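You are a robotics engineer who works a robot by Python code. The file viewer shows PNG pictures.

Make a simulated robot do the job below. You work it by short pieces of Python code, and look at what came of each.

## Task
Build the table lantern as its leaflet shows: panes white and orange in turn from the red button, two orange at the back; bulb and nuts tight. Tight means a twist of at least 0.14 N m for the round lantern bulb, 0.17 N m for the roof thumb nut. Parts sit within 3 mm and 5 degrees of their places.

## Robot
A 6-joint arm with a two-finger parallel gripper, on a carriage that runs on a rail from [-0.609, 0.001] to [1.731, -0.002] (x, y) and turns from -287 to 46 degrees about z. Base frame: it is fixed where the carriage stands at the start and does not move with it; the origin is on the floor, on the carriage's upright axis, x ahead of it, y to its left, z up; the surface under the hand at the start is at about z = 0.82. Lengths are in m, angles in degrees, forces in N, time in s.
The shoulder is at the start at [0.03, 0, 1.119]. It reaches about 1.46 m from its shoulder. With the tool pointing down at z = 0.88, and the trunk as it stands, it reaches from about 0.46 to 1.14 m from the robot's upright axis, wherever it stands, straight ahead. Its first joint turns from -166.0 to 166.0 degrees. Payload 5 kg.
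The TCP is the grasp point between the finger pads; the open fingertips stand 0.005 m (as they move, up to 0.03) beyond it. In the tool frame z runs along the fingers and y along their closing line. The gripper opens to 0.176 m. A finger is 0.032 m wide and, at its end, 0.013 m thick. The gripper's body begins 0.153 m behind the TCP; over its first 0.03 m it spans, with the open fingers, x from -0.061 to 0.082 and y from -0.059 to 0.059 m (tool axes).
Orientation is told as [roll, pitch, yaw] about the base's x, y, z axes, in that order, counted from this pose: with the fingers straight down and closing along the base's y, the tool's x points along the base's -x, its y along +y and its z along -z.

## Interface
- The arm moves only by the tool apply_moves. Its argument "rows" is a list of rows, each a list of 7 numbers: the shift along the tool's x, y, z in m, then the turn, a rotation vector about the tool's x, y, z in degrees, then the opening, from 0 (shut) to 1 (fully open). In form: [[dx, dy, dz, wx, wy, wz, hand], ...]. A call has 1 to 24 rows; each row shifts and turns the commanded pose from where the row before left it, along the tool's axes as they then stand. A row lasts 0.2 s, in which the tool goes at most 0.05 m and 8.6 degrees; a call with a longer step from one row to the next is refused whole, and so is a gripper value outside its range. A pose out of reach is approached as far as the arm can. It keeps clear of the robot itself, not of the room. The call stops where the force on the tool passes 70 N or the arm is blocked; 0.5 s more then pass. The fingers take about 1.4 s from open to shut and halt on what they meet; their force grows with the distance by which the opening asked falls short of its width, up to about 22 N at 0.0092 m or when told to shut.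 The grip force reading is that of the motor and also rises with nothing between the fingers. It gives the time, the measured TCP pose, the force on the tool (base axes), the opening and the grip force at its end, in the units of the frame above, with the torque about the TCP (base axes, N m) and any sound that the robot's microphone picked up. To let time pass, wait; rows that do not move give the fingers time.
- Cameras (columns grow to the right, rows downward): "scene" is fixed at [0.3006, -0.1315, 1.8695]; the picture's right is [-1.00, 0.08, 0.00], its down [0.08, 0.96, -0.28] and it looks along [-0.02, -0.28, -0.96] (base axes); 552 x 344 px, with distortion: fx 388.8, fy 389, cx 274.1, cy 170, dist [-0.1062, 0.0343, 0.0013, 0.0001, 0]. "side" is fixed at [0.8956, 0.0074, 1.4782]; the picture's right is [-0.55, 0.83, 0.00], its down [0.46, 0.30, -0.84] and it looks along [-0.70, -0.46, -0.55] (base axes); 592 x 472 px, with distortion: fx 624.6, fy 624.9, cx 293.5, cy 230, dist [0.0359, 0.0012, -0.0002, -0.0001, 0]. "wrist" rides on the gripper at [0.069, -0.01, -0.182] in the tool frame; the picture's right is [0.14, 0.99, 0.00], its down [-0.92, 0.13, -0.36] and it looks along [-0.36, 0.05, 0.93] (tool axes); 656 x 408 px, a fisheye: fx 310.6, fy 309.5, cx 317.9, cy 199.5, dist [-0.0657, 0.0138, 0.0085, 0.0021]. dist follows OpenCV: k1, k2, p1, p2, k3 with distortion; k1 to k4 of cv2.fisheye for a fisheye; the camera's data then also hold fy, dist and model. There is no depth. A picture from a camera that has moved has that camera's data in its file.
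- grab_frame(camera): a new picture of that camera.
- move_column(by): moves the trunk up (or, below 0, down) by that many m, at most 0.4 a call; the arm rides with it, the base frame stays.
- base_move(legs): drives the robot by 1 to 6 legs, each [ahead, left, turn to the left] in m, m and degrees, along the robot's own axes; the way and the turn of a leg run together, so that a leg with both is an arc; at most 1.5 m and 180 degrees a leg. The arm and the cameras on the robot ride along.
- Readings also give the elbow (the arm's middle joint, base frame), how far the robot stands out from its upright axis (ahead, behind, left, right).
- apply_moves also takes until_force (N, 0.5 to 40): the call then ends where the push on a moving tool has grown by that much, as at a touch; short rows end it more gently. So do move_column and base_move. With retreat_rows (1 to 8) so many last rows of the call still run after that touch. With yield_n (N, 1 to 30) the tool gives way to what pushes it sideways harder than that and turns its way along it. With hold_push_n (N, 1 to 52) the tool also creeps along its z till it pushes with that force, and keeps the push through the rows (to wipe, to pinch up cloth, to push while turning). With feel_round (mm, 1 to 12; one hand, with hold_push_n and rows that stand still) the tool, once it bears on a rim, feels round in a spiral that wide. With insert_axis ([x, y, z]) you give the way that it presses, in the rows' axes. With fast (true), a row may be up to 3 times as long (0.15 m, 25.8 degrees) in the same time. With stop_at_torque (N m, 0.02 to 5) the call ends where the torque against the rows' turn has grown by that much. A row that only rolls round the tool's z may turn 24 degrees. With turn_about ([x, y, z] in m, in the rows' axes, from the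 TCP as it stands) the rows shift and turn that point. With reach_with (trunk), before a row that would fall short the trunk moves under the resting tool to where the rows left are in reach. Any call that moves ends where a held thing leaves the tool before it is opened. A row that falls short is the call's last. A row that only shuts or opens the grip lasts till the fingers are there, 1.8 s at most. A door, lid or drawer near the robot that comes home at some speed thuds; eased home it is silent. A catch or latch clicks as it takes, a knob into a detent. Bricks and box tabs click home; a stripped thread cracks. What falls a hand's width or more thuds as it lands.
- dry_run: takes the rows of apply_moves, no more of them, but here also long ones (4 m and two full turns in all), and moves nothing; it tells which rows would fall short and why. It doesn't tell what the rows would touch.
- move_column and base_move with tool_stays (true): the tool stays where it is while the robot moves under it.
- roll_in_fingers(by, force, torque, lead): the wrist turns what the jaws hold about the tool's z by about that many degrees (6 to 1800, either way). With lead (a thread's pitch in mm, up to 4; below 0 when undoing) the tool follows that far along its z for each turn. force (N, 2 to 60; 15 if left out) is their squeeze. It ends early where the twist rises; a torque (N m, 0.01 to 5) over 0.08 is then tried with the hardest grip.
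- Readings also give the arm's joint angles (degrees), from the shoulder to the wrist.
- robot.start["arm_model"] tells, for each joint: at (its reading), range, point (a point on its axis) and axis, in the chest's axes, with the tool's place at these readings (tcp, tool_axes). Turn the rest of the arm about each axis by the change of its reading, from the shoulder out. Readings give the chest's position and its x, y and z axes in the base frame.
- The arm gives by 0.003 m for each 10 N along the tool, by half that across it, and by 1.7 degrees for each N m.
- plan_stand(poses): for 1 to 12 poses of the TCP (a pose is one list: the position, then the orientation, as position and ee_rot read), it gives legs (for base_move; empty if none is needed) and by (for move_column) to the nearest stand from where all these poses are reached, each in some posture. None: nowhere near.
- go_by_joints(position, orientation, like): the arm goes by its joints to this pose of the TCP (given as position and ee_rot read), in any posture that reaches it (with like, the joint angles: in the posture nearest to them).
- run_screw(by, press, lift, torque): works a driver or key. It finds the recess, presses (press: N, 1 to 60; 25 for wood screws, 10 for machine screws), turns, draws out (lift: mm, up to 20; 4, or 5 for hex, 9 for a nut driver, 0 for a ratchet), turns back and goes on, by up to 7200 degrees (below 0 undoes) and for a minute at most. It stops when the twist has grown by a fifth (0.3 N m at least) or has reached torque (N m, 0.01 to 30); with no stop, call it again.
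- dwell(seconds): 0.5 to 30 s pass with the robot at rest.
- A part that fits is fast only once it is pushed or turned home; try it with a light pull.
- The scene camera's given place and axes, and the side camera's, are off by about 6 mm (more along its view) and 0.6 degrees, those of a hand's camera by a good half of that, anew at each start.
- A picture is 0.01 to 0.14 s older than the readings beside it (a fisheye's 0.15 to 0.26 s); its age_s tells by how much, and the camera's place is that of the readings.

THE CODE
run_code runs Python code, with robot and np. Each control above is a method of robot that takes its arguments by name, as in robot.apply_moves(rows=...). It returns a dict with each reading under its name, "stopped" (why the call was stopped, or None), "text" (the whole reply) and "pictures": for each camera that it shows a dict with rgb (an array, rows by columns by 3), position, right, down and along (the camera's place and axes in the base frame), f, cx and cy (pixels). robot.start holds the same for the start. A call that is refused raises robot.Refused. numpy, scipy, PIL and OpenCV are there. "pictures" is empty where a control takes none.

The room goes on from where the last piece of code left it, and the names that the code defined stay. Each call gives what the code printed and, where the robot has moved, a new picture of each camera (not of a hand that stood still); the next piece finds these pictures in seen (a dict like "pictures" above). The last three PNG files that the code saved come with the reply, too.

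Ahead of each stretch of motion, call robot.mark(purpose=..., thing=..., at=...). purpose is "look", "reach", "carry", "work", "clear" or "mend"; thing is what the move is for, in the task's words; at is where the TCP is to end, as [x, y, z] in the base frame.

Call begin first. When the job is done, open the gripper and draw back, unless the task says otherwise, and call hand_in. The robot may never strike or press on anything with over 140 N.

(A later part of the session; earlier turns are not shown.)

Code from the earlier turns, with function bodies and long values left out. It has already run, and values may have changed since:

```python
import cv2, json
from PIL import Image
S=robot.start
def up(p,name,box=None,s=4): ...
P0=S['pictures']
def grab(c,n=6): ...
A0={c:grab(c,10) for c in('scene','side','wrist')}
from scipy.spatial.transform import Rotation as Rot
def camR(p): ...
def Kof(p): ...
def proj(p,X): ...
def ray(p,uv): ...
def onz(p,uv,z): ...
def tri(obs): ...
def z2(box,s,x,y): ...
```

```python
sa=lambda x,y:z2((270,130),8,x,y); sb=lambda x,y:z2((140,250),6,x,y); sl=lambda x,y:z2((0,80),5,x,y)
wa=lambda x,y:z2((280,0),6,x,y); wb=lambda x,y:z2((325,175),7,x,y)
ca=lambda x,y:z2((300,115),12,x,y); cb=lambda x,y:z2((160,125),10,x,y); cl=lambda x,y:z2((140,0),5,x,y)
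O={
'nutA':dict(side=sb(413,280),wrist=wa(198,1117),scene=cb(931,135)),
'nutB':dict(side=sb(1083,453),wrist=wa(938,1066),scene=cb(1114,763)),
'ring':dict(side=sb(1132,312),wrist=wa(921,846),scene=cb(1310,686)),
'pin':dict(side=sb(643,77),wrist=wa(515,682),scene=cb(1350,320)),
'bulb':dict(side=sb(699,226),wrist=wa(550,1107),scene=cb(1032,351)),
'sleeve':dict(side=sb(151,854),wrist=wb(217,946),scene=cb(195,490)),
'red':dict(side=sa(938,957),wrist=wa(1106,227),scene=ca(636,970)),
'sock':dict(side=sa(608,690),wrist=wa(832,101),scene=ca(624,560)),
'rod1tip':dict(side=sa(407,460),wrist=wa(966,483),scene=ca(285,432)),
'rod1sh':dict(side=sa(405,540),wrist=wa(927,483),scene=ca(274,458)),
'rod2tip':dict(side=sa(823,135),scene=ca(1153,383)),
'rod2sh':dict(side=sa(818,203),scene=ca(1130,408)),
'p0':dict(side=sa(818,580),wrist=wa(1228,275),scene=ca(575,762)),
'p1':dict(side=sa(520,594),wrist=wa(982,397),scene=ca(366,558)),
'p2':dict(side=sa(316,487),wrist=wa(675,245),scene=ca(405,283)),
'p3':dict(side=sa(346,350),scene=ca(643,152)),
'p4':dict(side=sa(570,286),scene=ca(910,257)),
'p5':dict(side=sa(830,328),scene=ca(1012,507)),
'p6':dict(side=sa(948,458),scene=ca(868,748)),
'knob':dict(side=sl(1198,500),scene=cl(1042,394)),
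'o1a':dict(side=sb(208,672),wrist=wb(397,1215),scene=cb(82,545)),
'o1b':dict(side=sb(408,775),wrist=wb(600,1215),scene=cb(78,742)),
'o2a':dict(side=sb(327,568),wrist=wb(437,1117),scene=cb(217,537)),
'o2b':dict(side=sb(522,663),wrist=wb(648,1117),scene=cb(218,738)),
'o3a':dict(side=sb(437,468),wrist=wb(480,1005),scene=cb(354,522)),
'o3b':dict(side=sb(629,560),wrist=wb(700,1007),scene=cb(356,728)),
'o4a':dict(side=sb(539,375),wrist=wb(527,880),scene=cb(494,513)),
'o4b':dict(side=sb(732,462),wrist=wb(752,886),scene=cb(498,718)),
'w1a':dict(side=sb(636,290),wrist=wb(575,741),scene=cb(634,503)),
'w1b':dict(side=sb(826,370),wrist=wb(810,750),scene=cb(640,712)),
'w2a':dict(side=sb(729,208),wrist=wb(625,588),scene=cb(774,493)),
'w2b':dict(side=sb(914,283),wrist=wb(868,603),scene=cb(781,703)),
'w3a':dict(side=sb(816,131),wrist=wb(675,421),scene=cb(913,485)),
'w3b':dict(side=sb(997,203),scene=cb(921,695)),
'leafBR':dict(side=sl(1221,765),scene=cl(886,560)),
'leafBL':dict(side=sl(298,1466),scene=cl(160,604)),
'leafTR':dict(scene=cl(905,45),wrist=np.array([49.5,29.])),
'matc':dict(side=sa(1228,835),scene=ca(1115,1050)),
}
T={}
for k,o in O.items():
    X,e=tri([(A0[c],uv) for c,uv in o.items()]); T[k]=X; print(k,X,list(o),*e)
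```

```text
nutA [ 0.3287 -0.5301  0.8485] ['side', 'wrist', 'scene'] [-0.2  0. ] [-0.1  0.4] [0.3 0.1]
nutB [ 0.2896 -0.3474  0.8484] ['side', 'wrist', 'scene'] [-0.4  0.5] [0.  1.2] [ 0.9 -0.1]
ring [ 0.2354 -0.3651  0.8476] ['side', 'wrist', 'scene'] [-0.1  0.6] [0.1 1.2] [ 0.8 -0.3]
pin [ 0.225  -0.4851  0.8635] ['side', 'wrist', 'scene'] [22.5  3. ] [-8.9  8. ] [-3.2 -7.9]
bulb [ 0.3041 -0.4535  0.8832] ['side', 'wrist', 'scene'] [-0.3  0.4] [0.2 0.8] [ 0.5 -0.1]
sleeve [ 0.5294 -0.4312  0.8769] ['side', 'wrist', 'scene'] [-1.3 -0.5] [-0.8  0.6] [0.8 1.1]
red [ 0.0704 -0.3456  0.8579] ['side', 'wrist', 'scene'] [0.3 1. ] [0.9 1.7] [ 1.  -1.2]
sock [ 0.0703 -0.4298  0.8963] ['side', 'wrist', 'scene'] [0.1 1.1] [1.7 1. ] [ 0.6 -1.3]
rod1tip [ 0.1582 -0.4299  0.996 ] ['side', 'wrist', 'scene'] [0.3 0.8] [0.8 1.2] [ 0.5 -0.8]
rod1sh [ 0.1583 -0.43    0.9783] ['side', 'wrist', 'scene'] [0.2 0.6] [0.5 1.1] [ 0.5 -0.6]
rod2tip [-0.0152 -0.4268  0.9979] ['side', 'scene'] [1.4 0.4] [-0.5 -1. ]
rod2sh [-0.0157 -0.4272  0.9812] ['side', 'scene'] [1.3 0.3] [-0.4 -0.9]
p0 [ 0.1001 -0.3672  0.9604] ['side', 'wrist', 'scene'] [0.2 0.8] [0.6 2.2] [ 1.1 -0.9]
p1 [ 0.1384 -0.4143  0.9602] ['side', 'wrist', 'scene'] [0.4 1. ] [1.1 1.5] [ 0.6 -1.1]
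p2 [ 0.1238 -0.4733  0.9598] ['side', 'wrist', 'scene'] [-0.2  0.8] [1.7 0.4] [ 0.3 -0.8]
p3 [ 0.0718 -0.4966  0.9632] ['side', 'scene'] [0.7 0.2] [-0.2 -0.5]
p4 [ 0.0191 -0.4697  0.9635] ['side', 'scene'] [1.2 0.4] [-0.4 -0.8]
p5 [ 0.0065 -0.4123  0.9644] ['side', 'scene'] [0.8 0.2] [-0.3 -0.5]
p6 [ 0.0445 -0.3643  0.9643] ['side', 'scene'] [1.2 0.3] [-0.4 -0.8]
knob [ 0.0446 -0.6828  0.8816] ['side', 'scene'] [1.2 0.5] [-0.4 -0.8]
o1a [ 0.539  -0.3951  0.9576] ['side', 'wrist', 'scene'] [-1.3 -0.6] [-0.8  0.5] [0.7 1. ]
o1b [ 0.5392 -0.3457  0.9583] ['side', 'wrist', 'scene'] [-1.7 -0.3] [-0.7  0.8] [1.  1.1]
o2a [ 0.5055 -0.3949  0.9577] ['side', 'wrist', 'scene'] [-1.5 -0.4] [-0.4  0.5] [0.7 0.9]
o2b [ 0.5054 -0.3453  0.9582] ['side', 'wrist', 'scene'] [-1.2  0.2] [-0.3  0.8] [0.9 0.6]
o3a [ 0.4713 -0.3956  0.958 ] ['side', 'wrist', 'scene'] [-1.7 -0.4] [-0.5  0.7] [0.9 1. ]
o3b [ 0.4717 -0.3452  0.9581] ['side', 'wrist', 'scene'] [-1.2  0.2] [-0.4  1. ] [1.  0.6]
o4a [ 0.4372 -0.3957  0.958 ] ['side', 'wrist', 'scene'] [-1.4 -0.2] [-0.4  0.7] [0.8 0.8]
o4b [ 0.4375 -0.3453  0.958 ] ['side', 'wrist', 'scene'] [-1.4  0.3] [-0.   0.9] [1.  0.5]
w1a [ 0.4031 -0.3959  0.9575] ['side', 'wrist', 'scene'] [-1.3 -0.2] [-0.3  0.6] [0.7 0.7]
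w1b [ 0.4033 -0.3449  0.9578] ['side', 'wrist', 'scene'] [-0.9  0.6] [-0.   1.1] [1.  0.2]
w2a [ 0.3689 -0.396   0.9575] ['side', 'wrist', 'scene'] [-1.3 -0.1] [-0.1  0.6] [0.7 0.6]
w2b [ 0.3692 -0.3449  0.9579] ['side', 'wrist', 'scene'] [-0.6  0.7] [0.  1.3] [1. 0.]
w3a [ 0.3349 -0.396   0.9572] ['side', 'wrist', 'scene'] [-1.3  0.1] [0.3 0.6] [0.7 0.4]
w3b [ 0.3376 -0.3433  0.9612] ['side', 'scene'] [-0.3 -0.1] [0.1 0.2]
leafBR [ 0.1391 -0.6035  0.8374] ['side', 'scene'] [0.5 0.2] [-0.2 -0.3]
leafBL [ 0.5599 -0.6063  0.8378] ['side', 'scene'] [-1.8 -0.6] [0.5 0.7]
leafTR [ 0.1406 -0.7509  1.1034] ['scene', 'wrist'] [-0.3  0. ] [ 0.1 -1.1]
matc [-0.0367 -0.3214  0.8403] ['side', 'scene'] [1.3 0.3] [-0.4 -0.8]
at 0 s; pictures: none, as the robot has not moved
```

```python
BR=T['leafBR'];BL=T['leafBL'];TR=T['leafTR']
def rect(p,o,ex,ey,W,H):
    u,v=np.meshgrid(np.arange(W)/W,np.arange(H)/H)
    X=o+u.reshape(-1,1)*ex+v.reshape(-1,1)*ey
    uv=proj(p,X).astype(np.float32).reshape(H,W,2)
    return cv2.remap(p['rgb'],uv[...,0],uv[...,1],cv2.INTER_CUBIC)
TL=BL+TR-BR
Image.fromarray(rect(A0['side'],TL,BR-BL,BR-TR,1500,1080)).save('a.png')
up(A0['side'],'b.png',(140,0,320,170),7)
poses=[[0.07,-0.43,0.90,0,0,-90],[-0.017,-0.43,1.0,0,0,-90],[0.07,-0.368,0.98,0,0,0],[0.02,-0.39,1.13,0,0,-128],[0.02,-0.39,0.98,0,0,-128],[0.539,-0.37,0.96,0,0,-90],[0.539,-0.37,1.15,0,0,-90],[0.045,-0.683,0.89,0,0,0],[-0.017,-0.43,1.1,0,0,-90]]
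print(robot.plan_stand(poses=poses))
```

```text
{'stopped': None, 'text': 'legs: [[-0.1487, 0.0002, 0.0]]\nby: 0.0', 'legs': [[-0.1487, 0.0002, 0.0]], 'by': 0.0, 'pictures': {}}
at 0 s; pictures: scene, wrist, side, a.png, b.png
```

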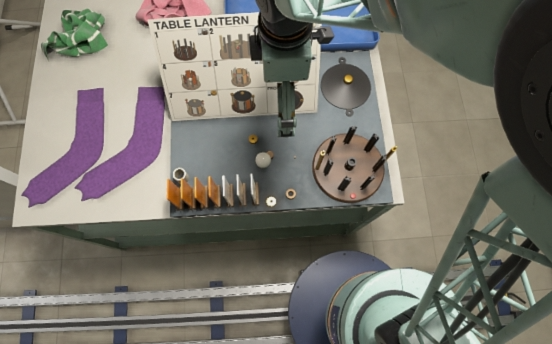

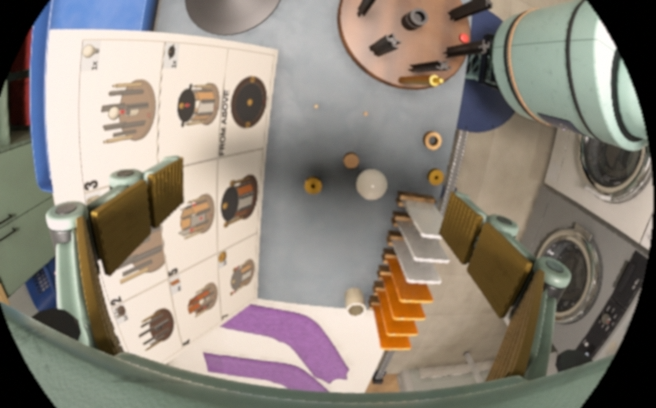

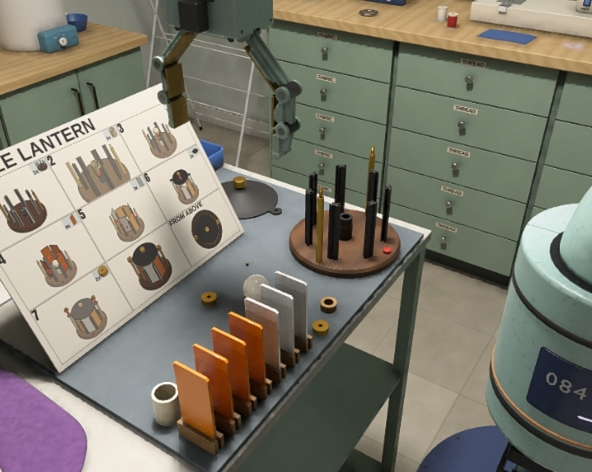

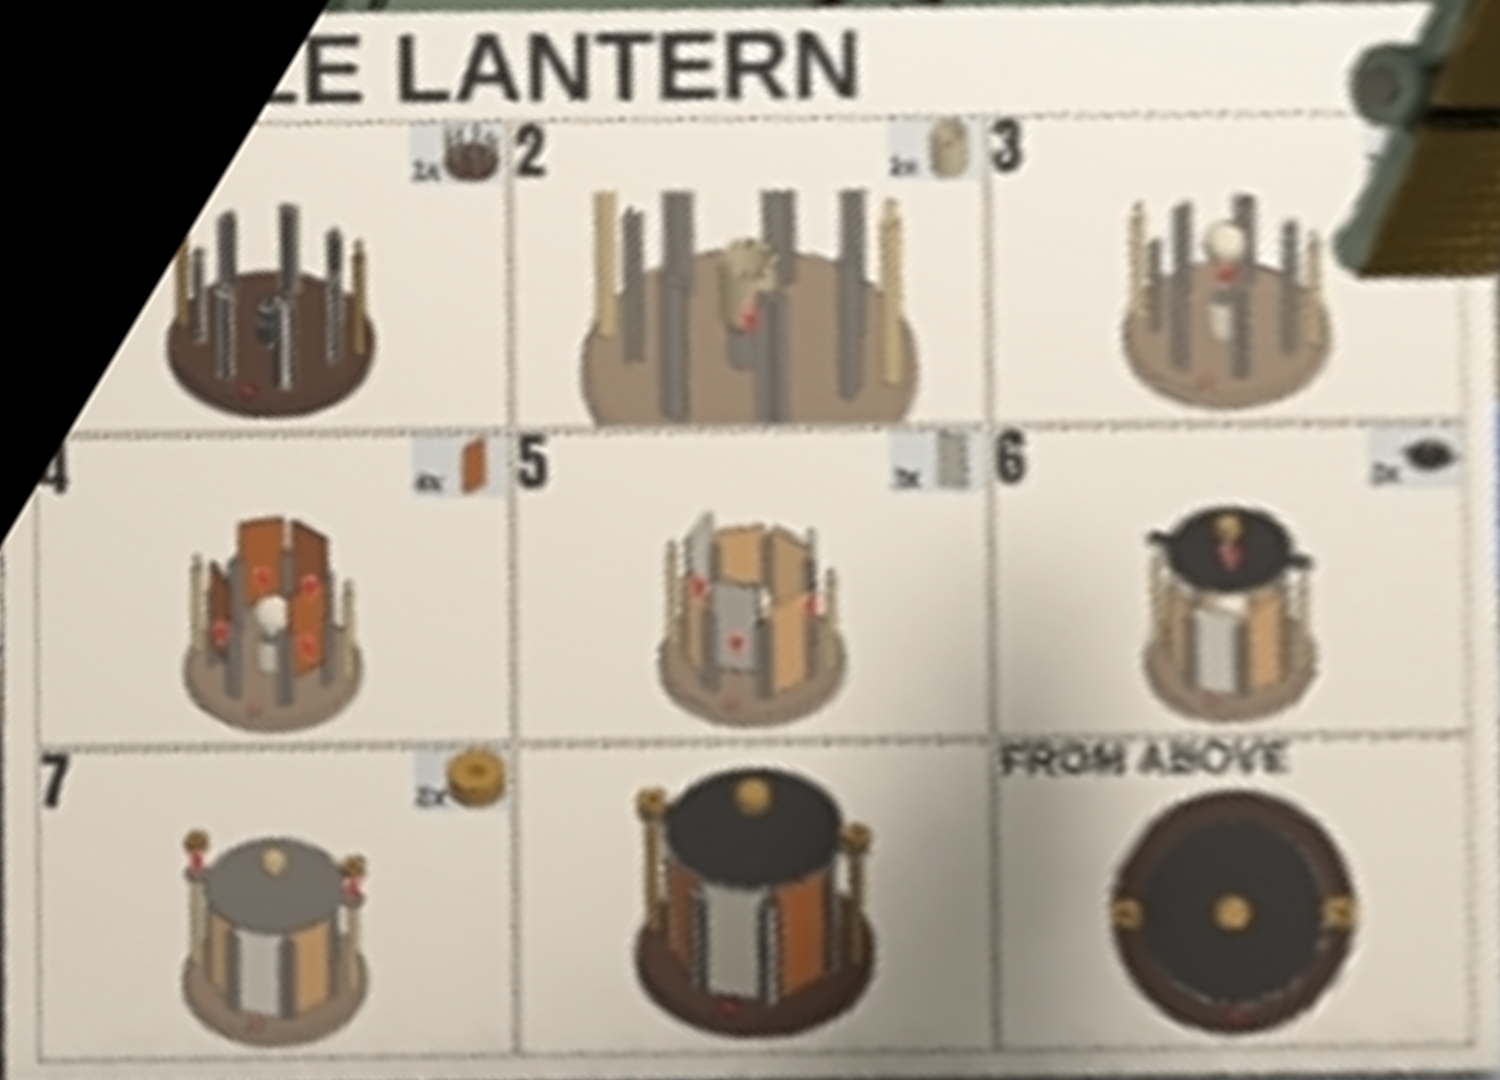

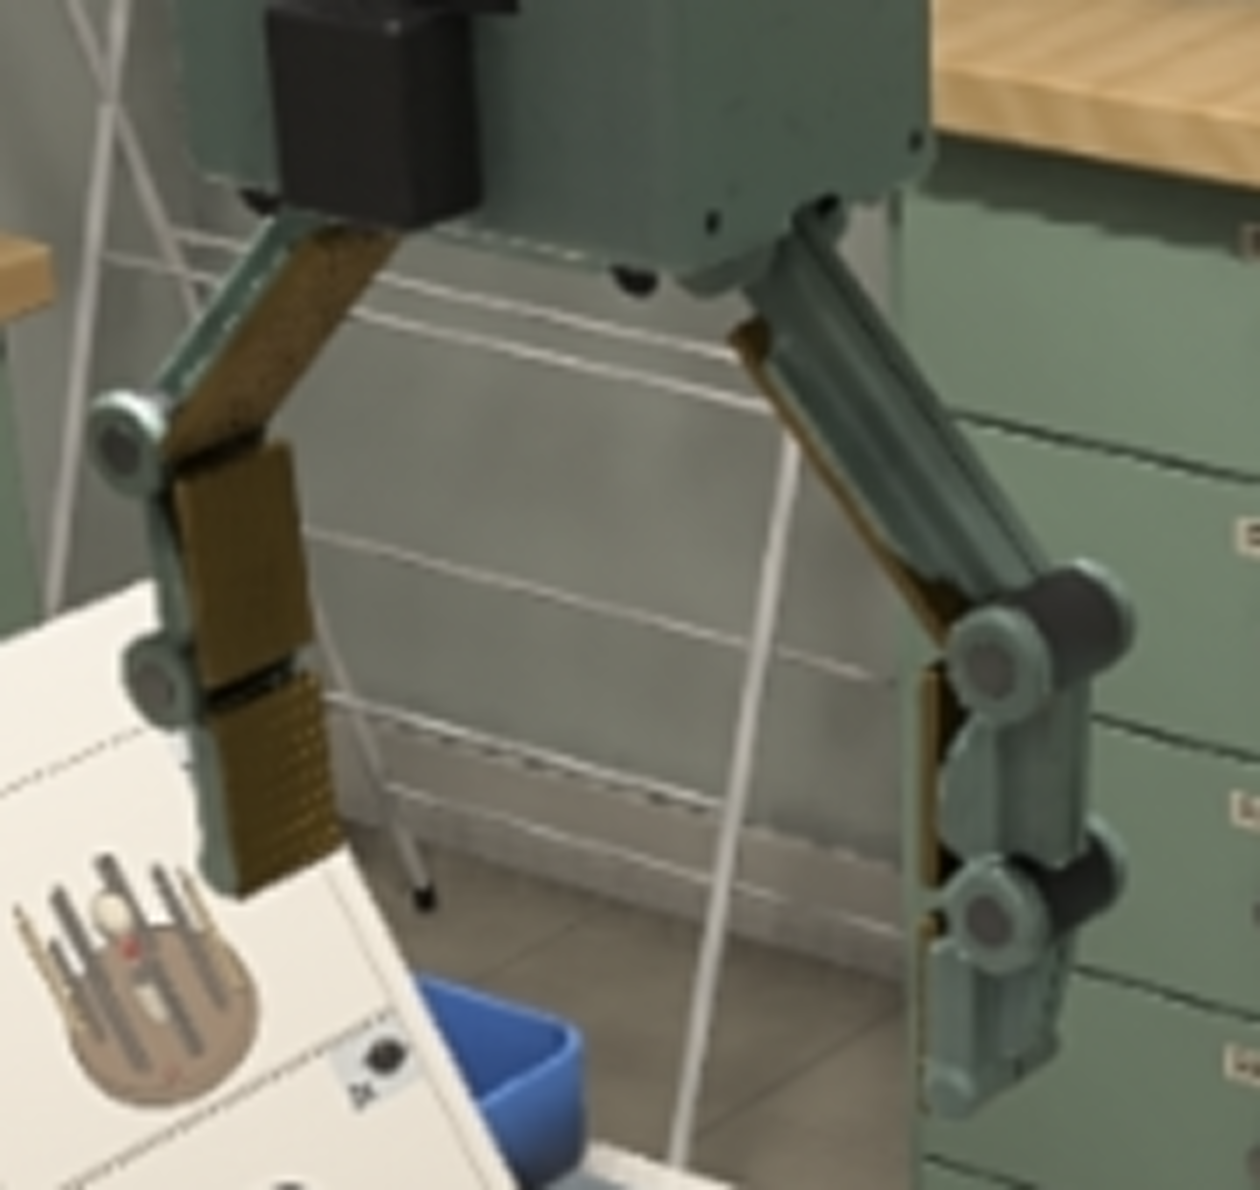

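```python
R0=np.diag([-1.,1,-1]); WMAX=0.176
def Rof(e): return Rot.from_euler('xyz',e,degrees=True).as_matrix()@R0
last=dict(S); hand=1.0
def brief(r):
    keys=('position','ee_rot','contact_force','wrist_torque','gripper_width','grip_force')
    skip=keys+('time','elbow','trunk travel','robot x, y','stands out','chest','joint angles')
    extra=[l for l in r['text'].split('\n') if not l.startswith(skip)]
    print('t',r.get('time'),*[f"{k[:9]}={r.get(k)}" for k in keys],'q',r.get('joint angles'),'|',' '.join(extra))
def upd(r,show=True):
    global last
    last=r
    if show: brief(r)
    return r
def torows(states,p,R):
    rows=[]
    for s in states:
        Rn=Rof(s[3:6]); d=R.T@(s[:3]-p); w=Rot.from_matrix(R.T@Rn).as_rotvec(degrees=True)
        rows.append([float(x) for x in (*d,*w,np.clip(s[6],0,1))]); p=s[:3]; R=Rn
    return rows
def W(x,y,z,yaw,w=None,roll=0,pitch=0): return np.array([x,y,z,roll,pitch,yaw,hand if w is None else w/WMAX],float)
def cur(yawnear=None):
    s=np.array([*last['position'],*last['ee_rot'],hand],float)
    if s[5]>90: s[5]-=360
    return s
def path(wps,v=0.045,wv=8.0,blend=0.04,start=None):
    pts=[cur() if start is None else start]+list(wps)
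    cost=lambda a,b:max(np.linalg.norm(b[:3]-a[:3])/v,np.linalg.norm(b[3:6]-a[3:6])/wv,1e-6)
    dense=[pts[0]]
    for i in range(1,len(pts)-1):
        a,b,c=pts[i-1:i+2]; bl=blend[i-1] if np.ndim(blend) else blend
        f1=min(.5,bl/max(np.linalg.norm((a-b)[:3]),1e-6)); f2=min(.5,bl/max(np.linalg.norm((c-b)[:3]),1e-6))
        u=b+(a-b)*f1; w=b+(c-b)*f2
        for t in np.linspace(0,1,12): dense.append((1-t)**2*u+2*t*(1-t)*b+t*t*w)
    dense.append(pts[-1]); dense=np.array(dense)
    s=np.r_[0,np.cumsum([cost(a,b) for a,b in zip(dense[:-1],dense[1:])])]
    n=1
    while True:
        prof=np.minimum(1,np.minimum(np.arange(1,n+1),np.arange(n,0,-1))*0.4)
        if prof.sum()>=s[-1]: break
        n+=1
    ts=np.cumsum(prof)/prof.sum()*s[-1]
    return np.array([np.interp(ts,s,dense[:,k]) for k in range(7)]).T
def go(wps,v=0.045,wv=8.0,blend=0.04,dry=False,**kw):
    global hand
    st=path(wps,v,wv,blend); c=cur()
    rows=torows(st,c[:3],Rof(c[3:6]))
    if dry: print(len(rows),robot.dry_run(rows=rows[:24])['text']); return
    for i in range(0,len(rows),24):
        r=upd(robot.apply_moves(rows=rows[i:i+24],**kw)); hand=rows[min(i+23,len(rows)-1)][6]
        if r['stopped']: break
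    return r
LOG=[dict(name='start',r={k:v for k,v in S.items() if k!='pictures'},**A0)]
def snap(name,n=6):
    d=dict(name=name,r={k:v for k,v in last.items() if k!='pictures'})
    for c in('scene','side','wrist'): d[c]=grab(c,n)
    LOG.append(d); print('log',len(LOG)-1,name); return d
robot.mark(purpose='reach',thing='socket sleeve',at=[0.529,-0.431,0.883])
go([W(0.529,-0.432,1.02,-90,0.058)])
d=snap('over sleeve')
up(d['wrist'],'a.png',None,2.4)
print({k:v for k,v in d['wrist'].items() if k!='rgb'})
```

```text
t 3.1 position=[0.5292, -0.4324, 1.0217] ee_rot=[0.0, -0.1, -90.0] contact_f=[-0.2, -0.7, 0.3] wrist_tor=[-0.02, -0.04, 0.01] gripper_w=0.0582 grip_forc=0.1 q [40.9, 25.7, 0.0, 114.2, -0.2, 40.1, 49.3] | joints allow a turn about the tool's z of: [120.0, -220.0]
log 1 over sleeve
{'position': array([ 0.519 , -0.3639,  1.2049]), 'right': array([ 0.9903,  0.1389, -0.0006]), 'down': array([ 0.1295, -0.9217,  0.3654]), 'along': array([ 0.0502, -0.362 , -0.9309]), 'f': 310.6, 'cx': 317.9, 'cy': 199.5, 'fy': 309.5, 'dist': array([-0.0657,  0.0138,  0.0085,  0.0021]), 'model': 'fisheye', 'age_s': 0.237}
at 3 s; pictures: scene, wrist, side, a.png
```

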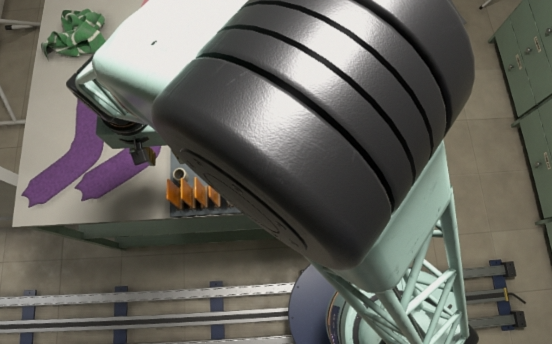

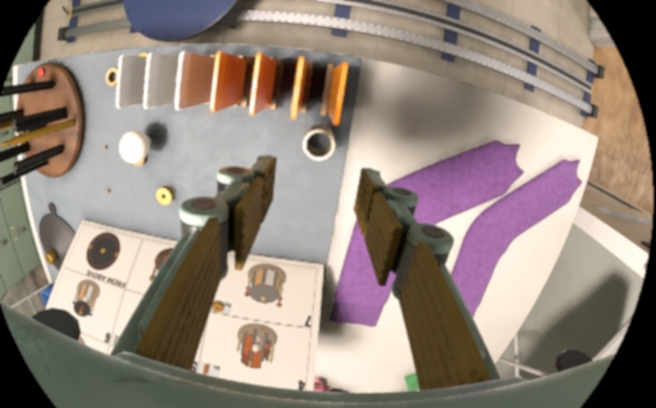

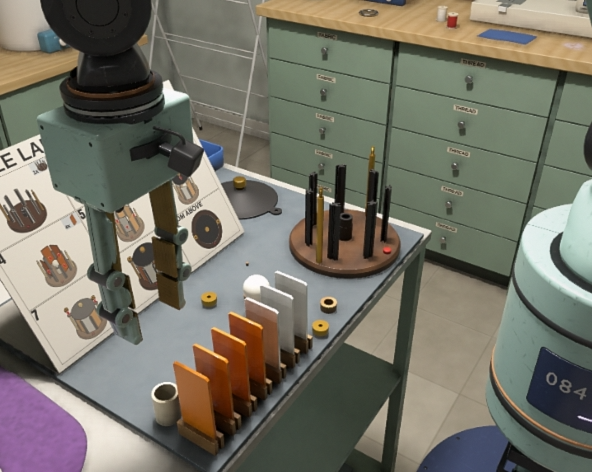

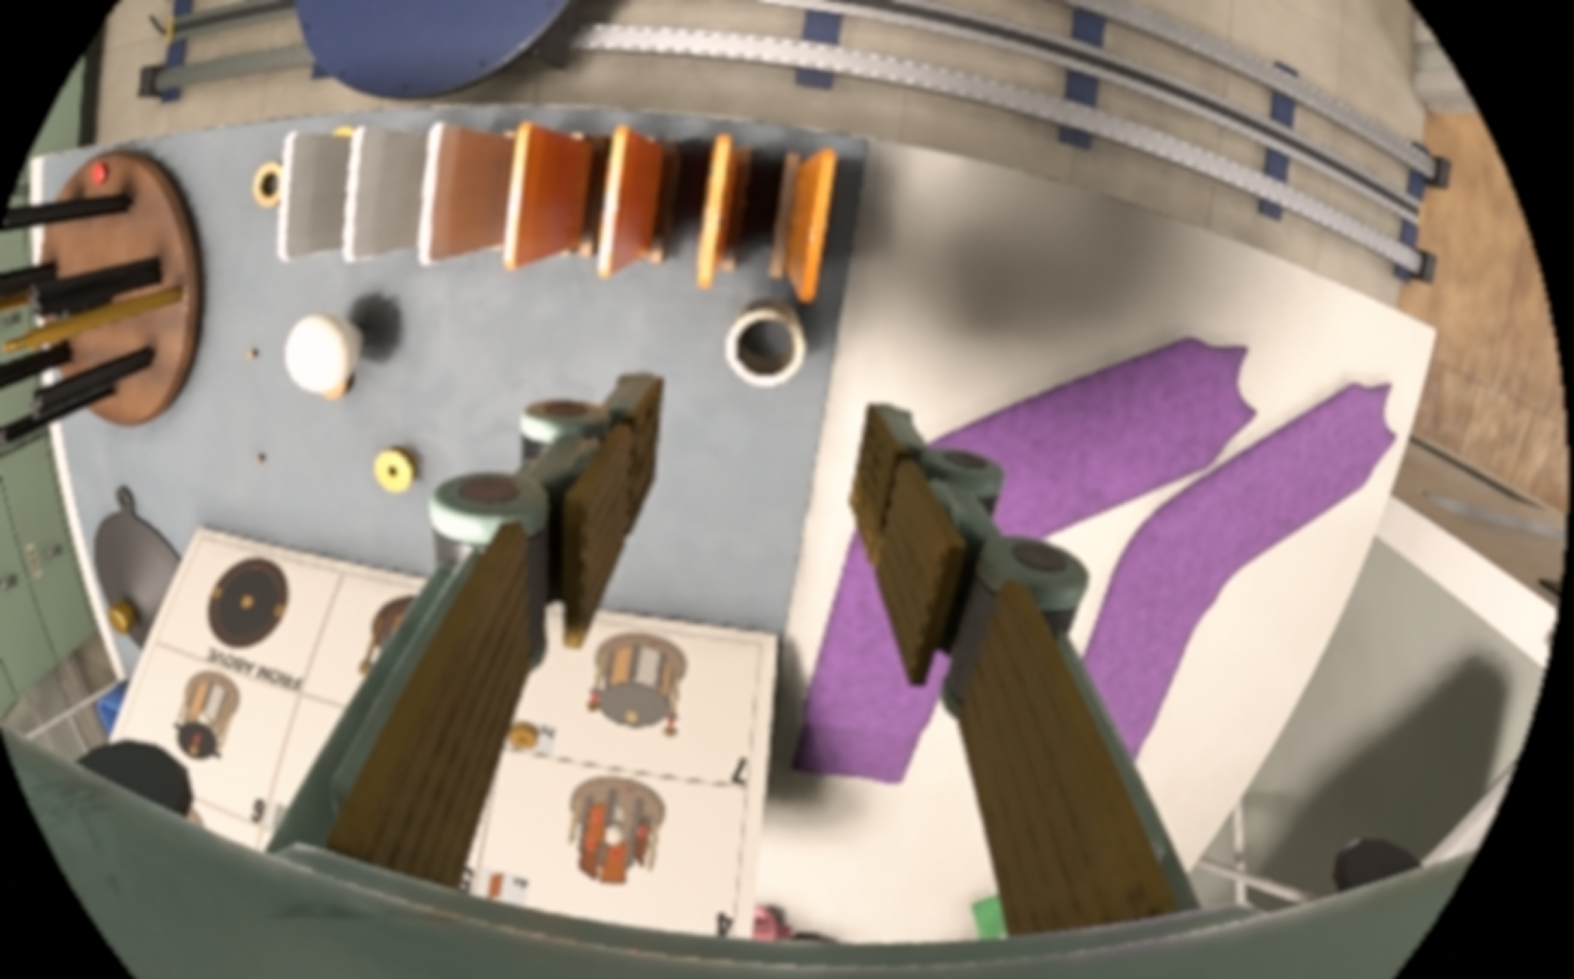

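```python
up(d['wrist'],'a.png',(200,40,410,240),7)
up(d['wrist'],'b.png',(0,40,220,280),6)
up(d['side'],'c.png',(70,200,210,360),8)
```

```text
at 3 s; pictures: a.png, b.png, c.png
```

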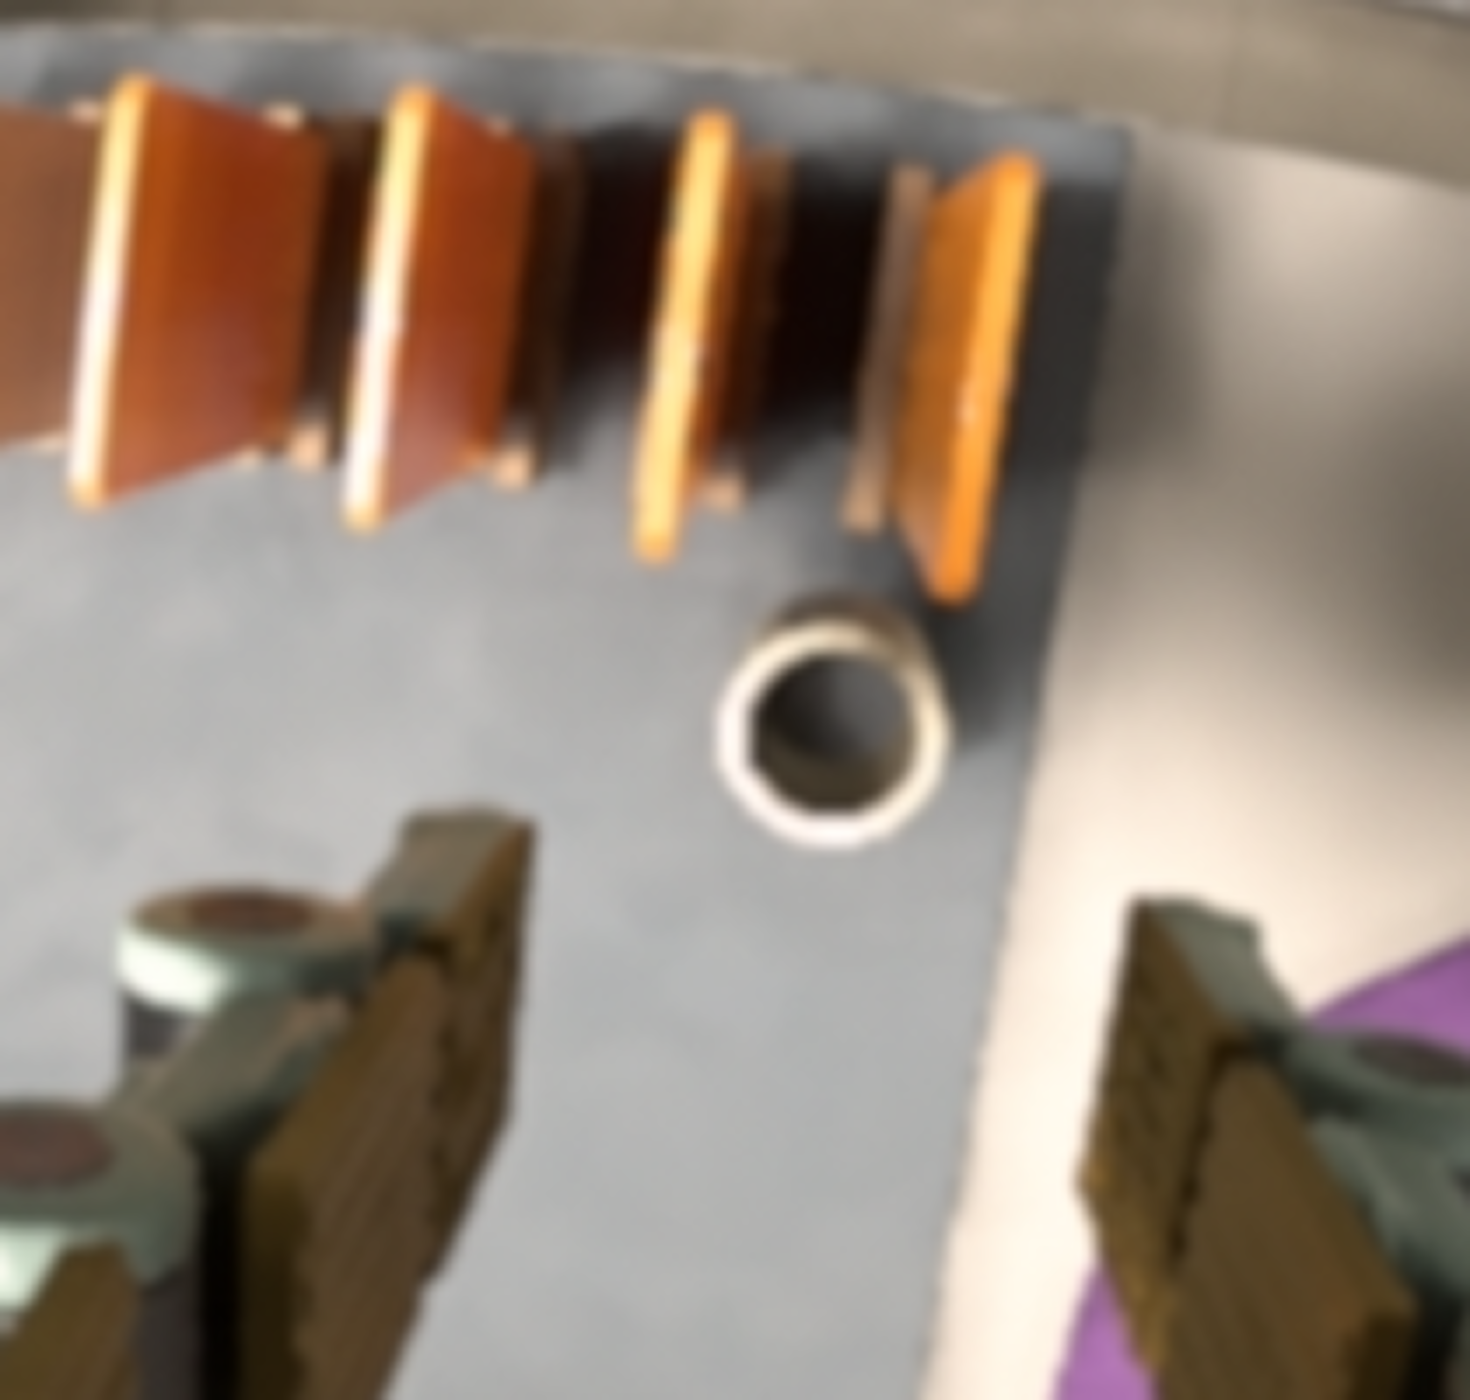

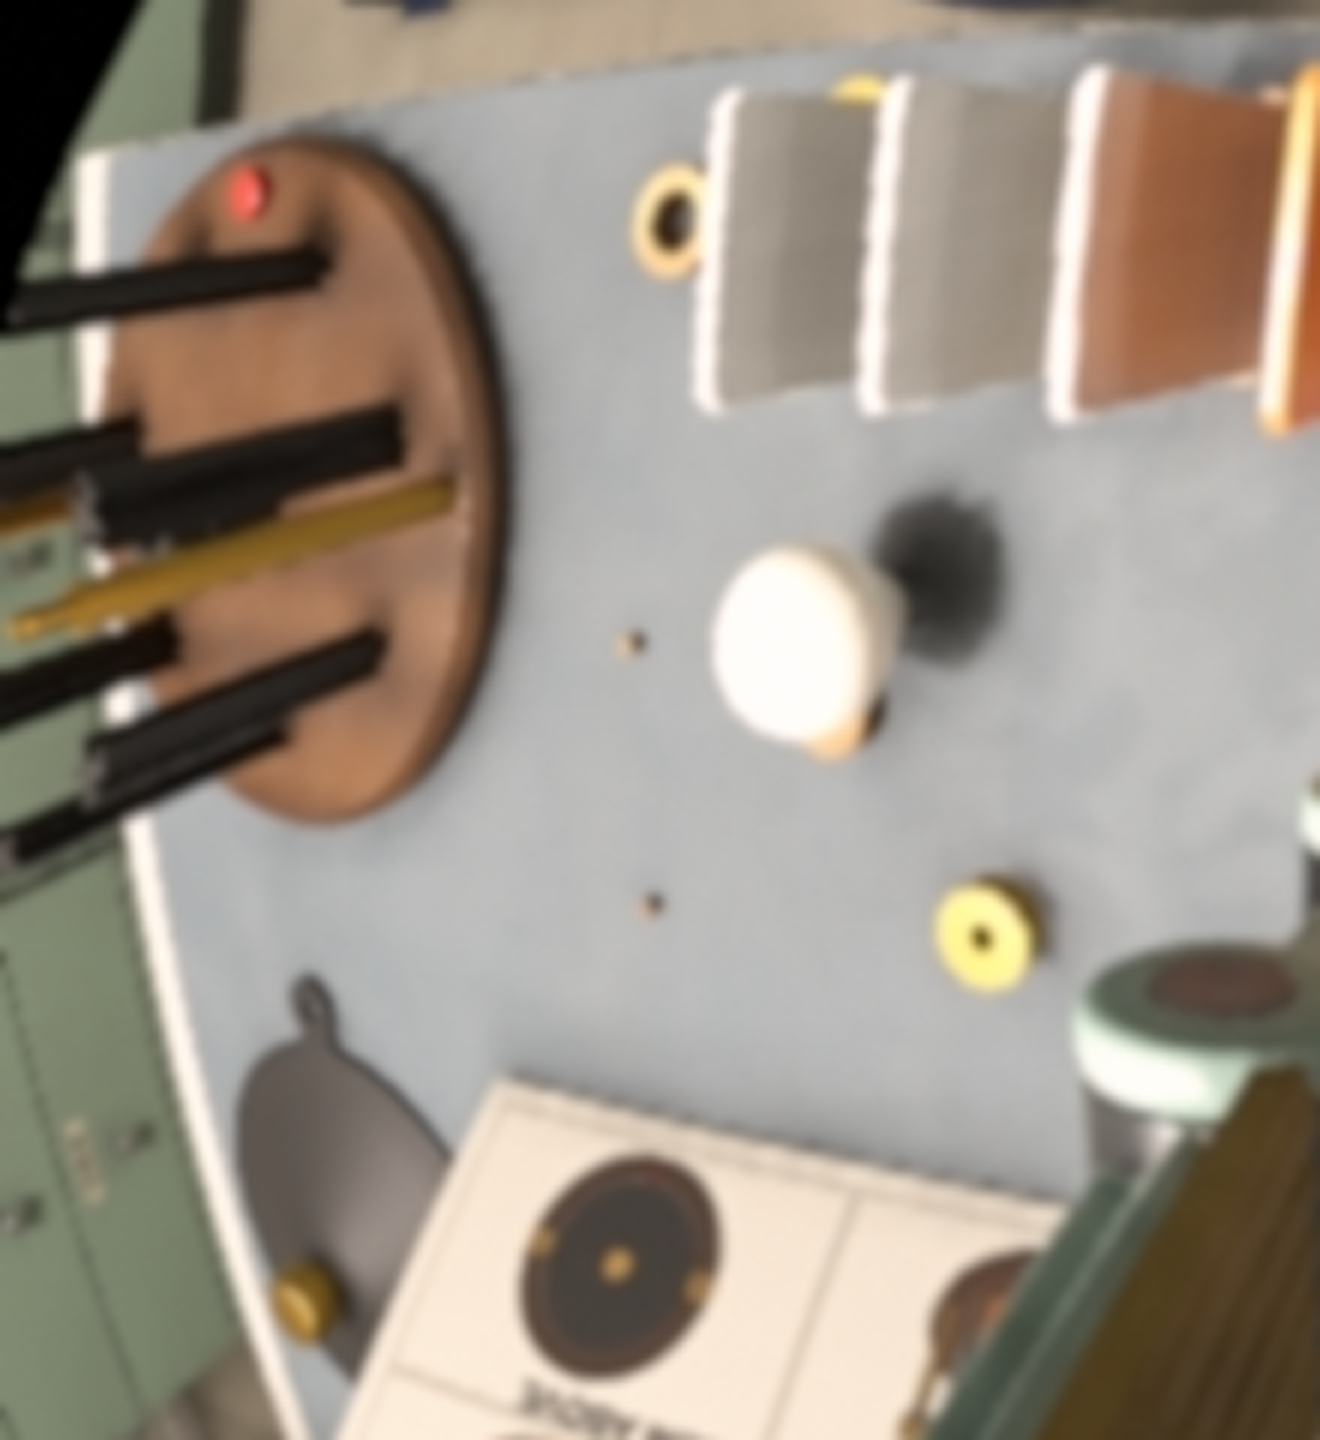

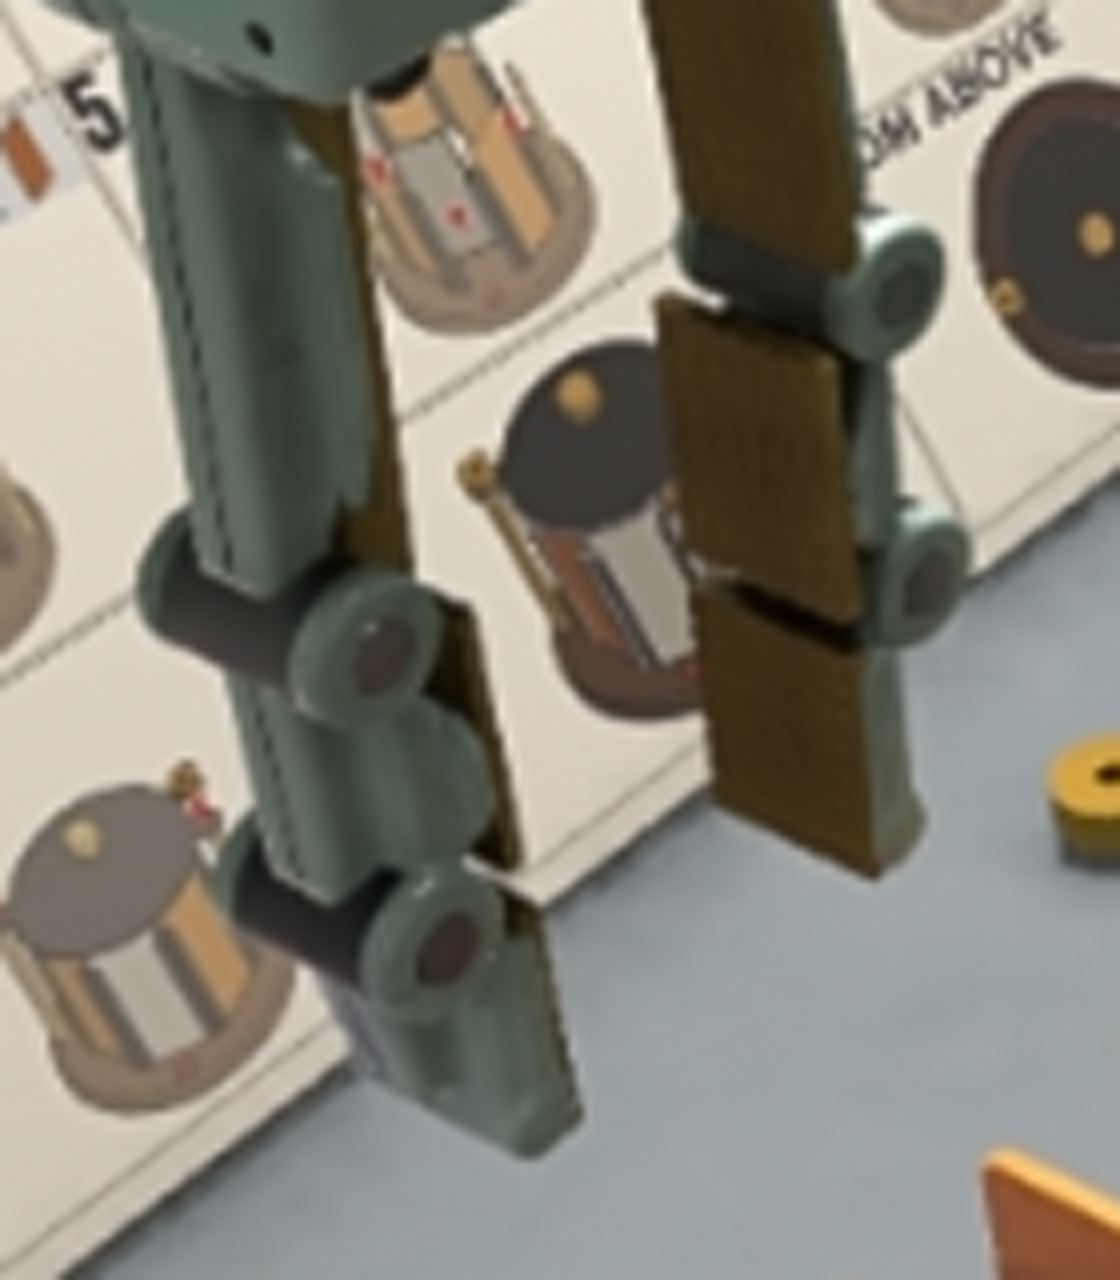

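```python
def mosaic(items,name):
    ims=[]
    for p,box,s in items:
        a=(p['rgb'] if isinstance(p,dict) else p)[box[1]:box[3],box[0]:box[2]]
        ims.append(cv2.resize(np.ascontiguousarray(a),None,fx=s,fy=s,interpolation=cv2.INTER_CUBIC))
    H=max(i.shape[0] for i in ims)
    Image.fromarray(np.hstack([np.pad(i,((0,H-i.shape[0]),(0,0),(0,0))) for i in ims])).save(name)
mosaic([(A0['wrist'],(130,140,200,240),10),(A0['wrist'],(425,175,495,275),10)],'a.png')
up(A0['scene'],'b.png',(310,45,385,125),12)
up(A0['side'],'c.png',(205,165,295,245),12)
```

```text
at 3 s; pictures: a.png, b.png, c.png
```

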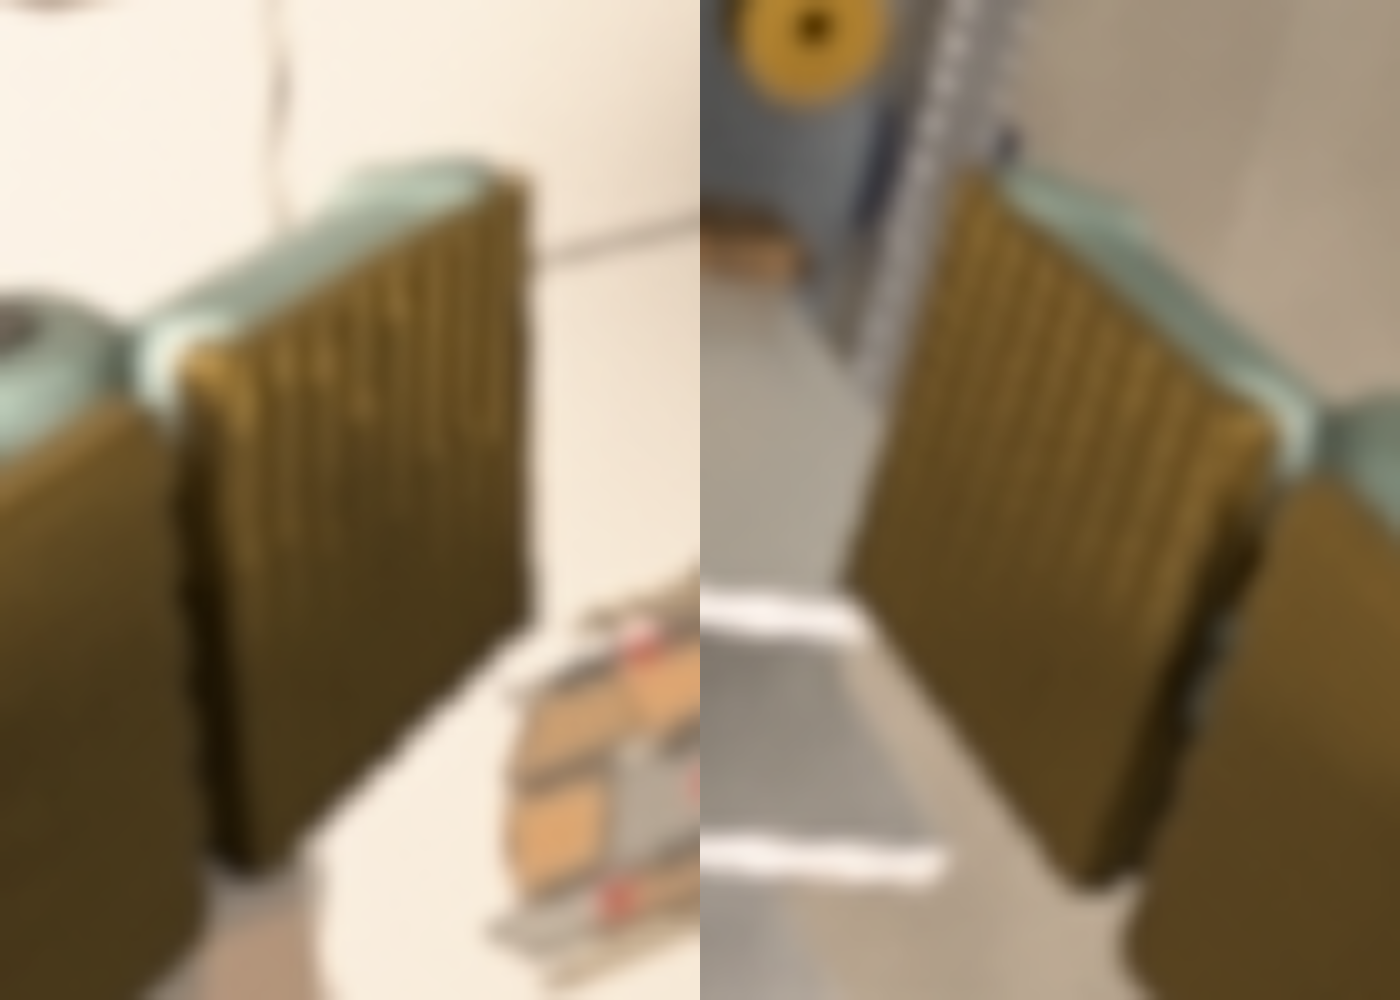

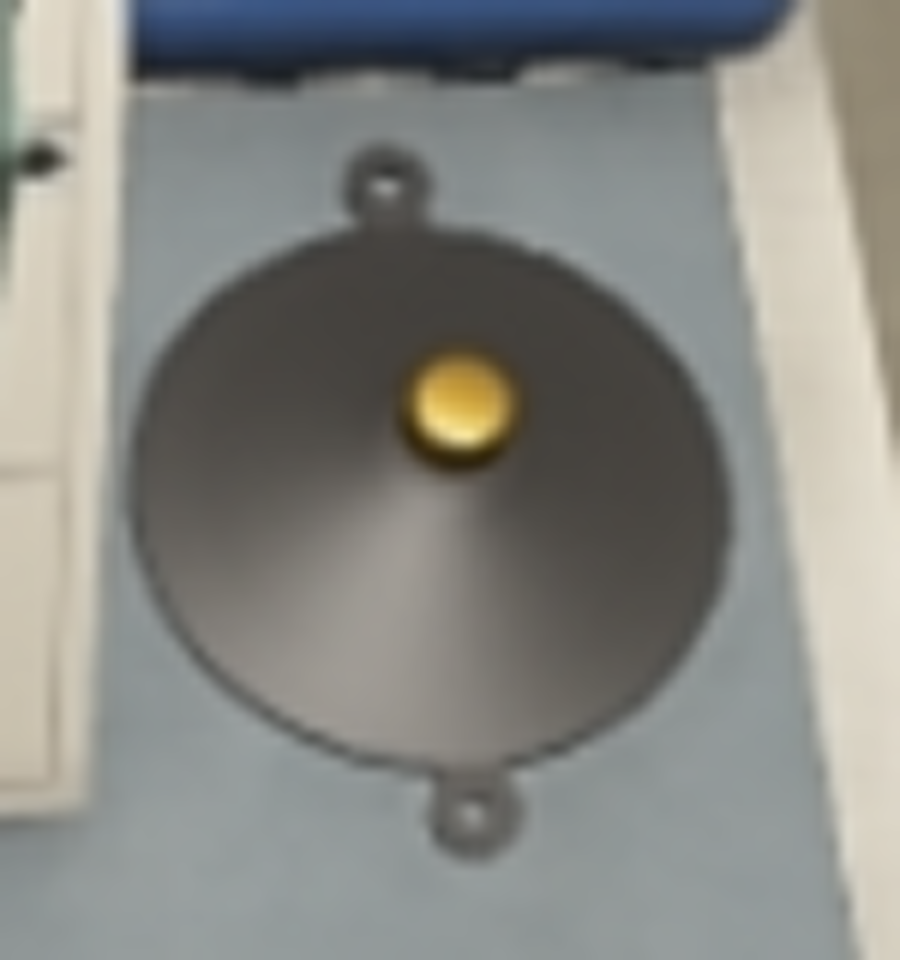

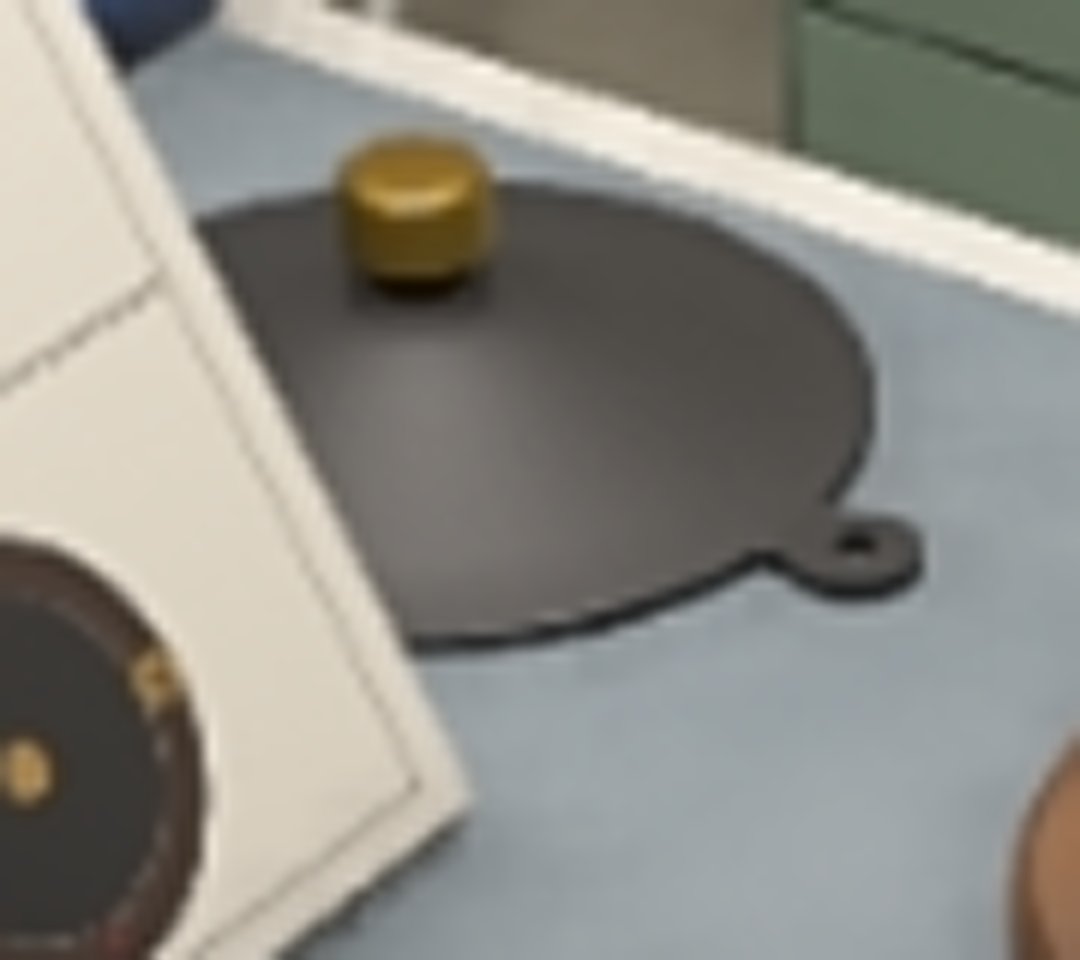

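```python
O['pin']=dict(wrist=wa(515,682),scene=cb(1350,320)); O['pin2']=dict(side=sb(643,77),wrist=wa(217,638))
O['knob']=dict(side=z2((205,165),12,416,172),scene=z2((310,45),12,463,398))
O['ear1']=dict(side=z2((205,165),12,857,549),scene=z2((310,45),12,476,812))
O['lk']=dict(side=z2((205,165),12,27,772),wrist=np.array([40+(838+.5)/4-.5,379-((1110+.5)/4-.5)]))
OBS=[(0,c,k,np.array(uv),0.4) for k,o in O.items() if k not in('leafTR','leafBR','leafBL') for c,uv in o.items()]
def add(i,c,box,s,dct,sig=0.4,off=0):
    for k,(x,y) in dct.items(): OBS.append((i,c,k,z2(box,s,x-off,y),sig))
add(1,'wrist',(200,40),7,dict(sleeve=(833,734),o1b=(1018,163),o1a=(953,596),o2b=(710,120),o2a=(655,554),o3b=(412,95),o3a=(363,521),o4b=(134,83),o4a=(87,500)))
add(1,'wrist',(0,40),6,dict(red=(246,194),ring=(672,222),pin=(627,643),pin2=(649,907),nutA=(983,937),lk=(617,1266),rod1tip=(12,632),w1b=(1097,73),w1a=(1062,416),w2b=(902,82),w2a=(872,409),w3b=(731,96),w3a=(709,407),ear1=(311,1003)))
add(1,'wrist',(0,40),6,dict(bulb=(803,643),knob=(297,1308),p1=(88,512),p2=(92,775)),0.8)
# fingertip corners: name F<sx><sy>
add(1,'wrist',(200,40),7,{'F+-':(536,820),'F--':(511,1118),'F++':(1130,902),'F-+':(1077,1190)})
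add(0,'wrist',(130,140),10,{'F+-':(528,172),'F--':(533,620)})
add(0,'wrist',(425,175),10,{'F++':(960,170),'F-+':(842,583)},off=700)
add(1,'side',(70,200),8,{'F+-':(877,881),'F--':(715,802)})
add(0,'side',(140,0),7,{'F+-':(346,846),'F--':(243,898)})
def toolpose(i): r=LOG[i]['r']; return np.array(r['position']),Rof(r['ee_rot'])
for i in (0,1):
    p,R=toolpose(i); w=LOG[i]['wrist']; print(R.T@(w['position']-p),Rot.from_matrix(R.T@camR(w)).as_rotvec(degrees=True))
```

```text
[ 0.0673 -0.0102 -0.1821] [-17.5215 -15.3342  81.0609]
[ 0.0682 -0.0102 -0.1833] [-17.5317 -15.2739  80.9928]
at 3 s; pictures: none, as the robot has not moved
```

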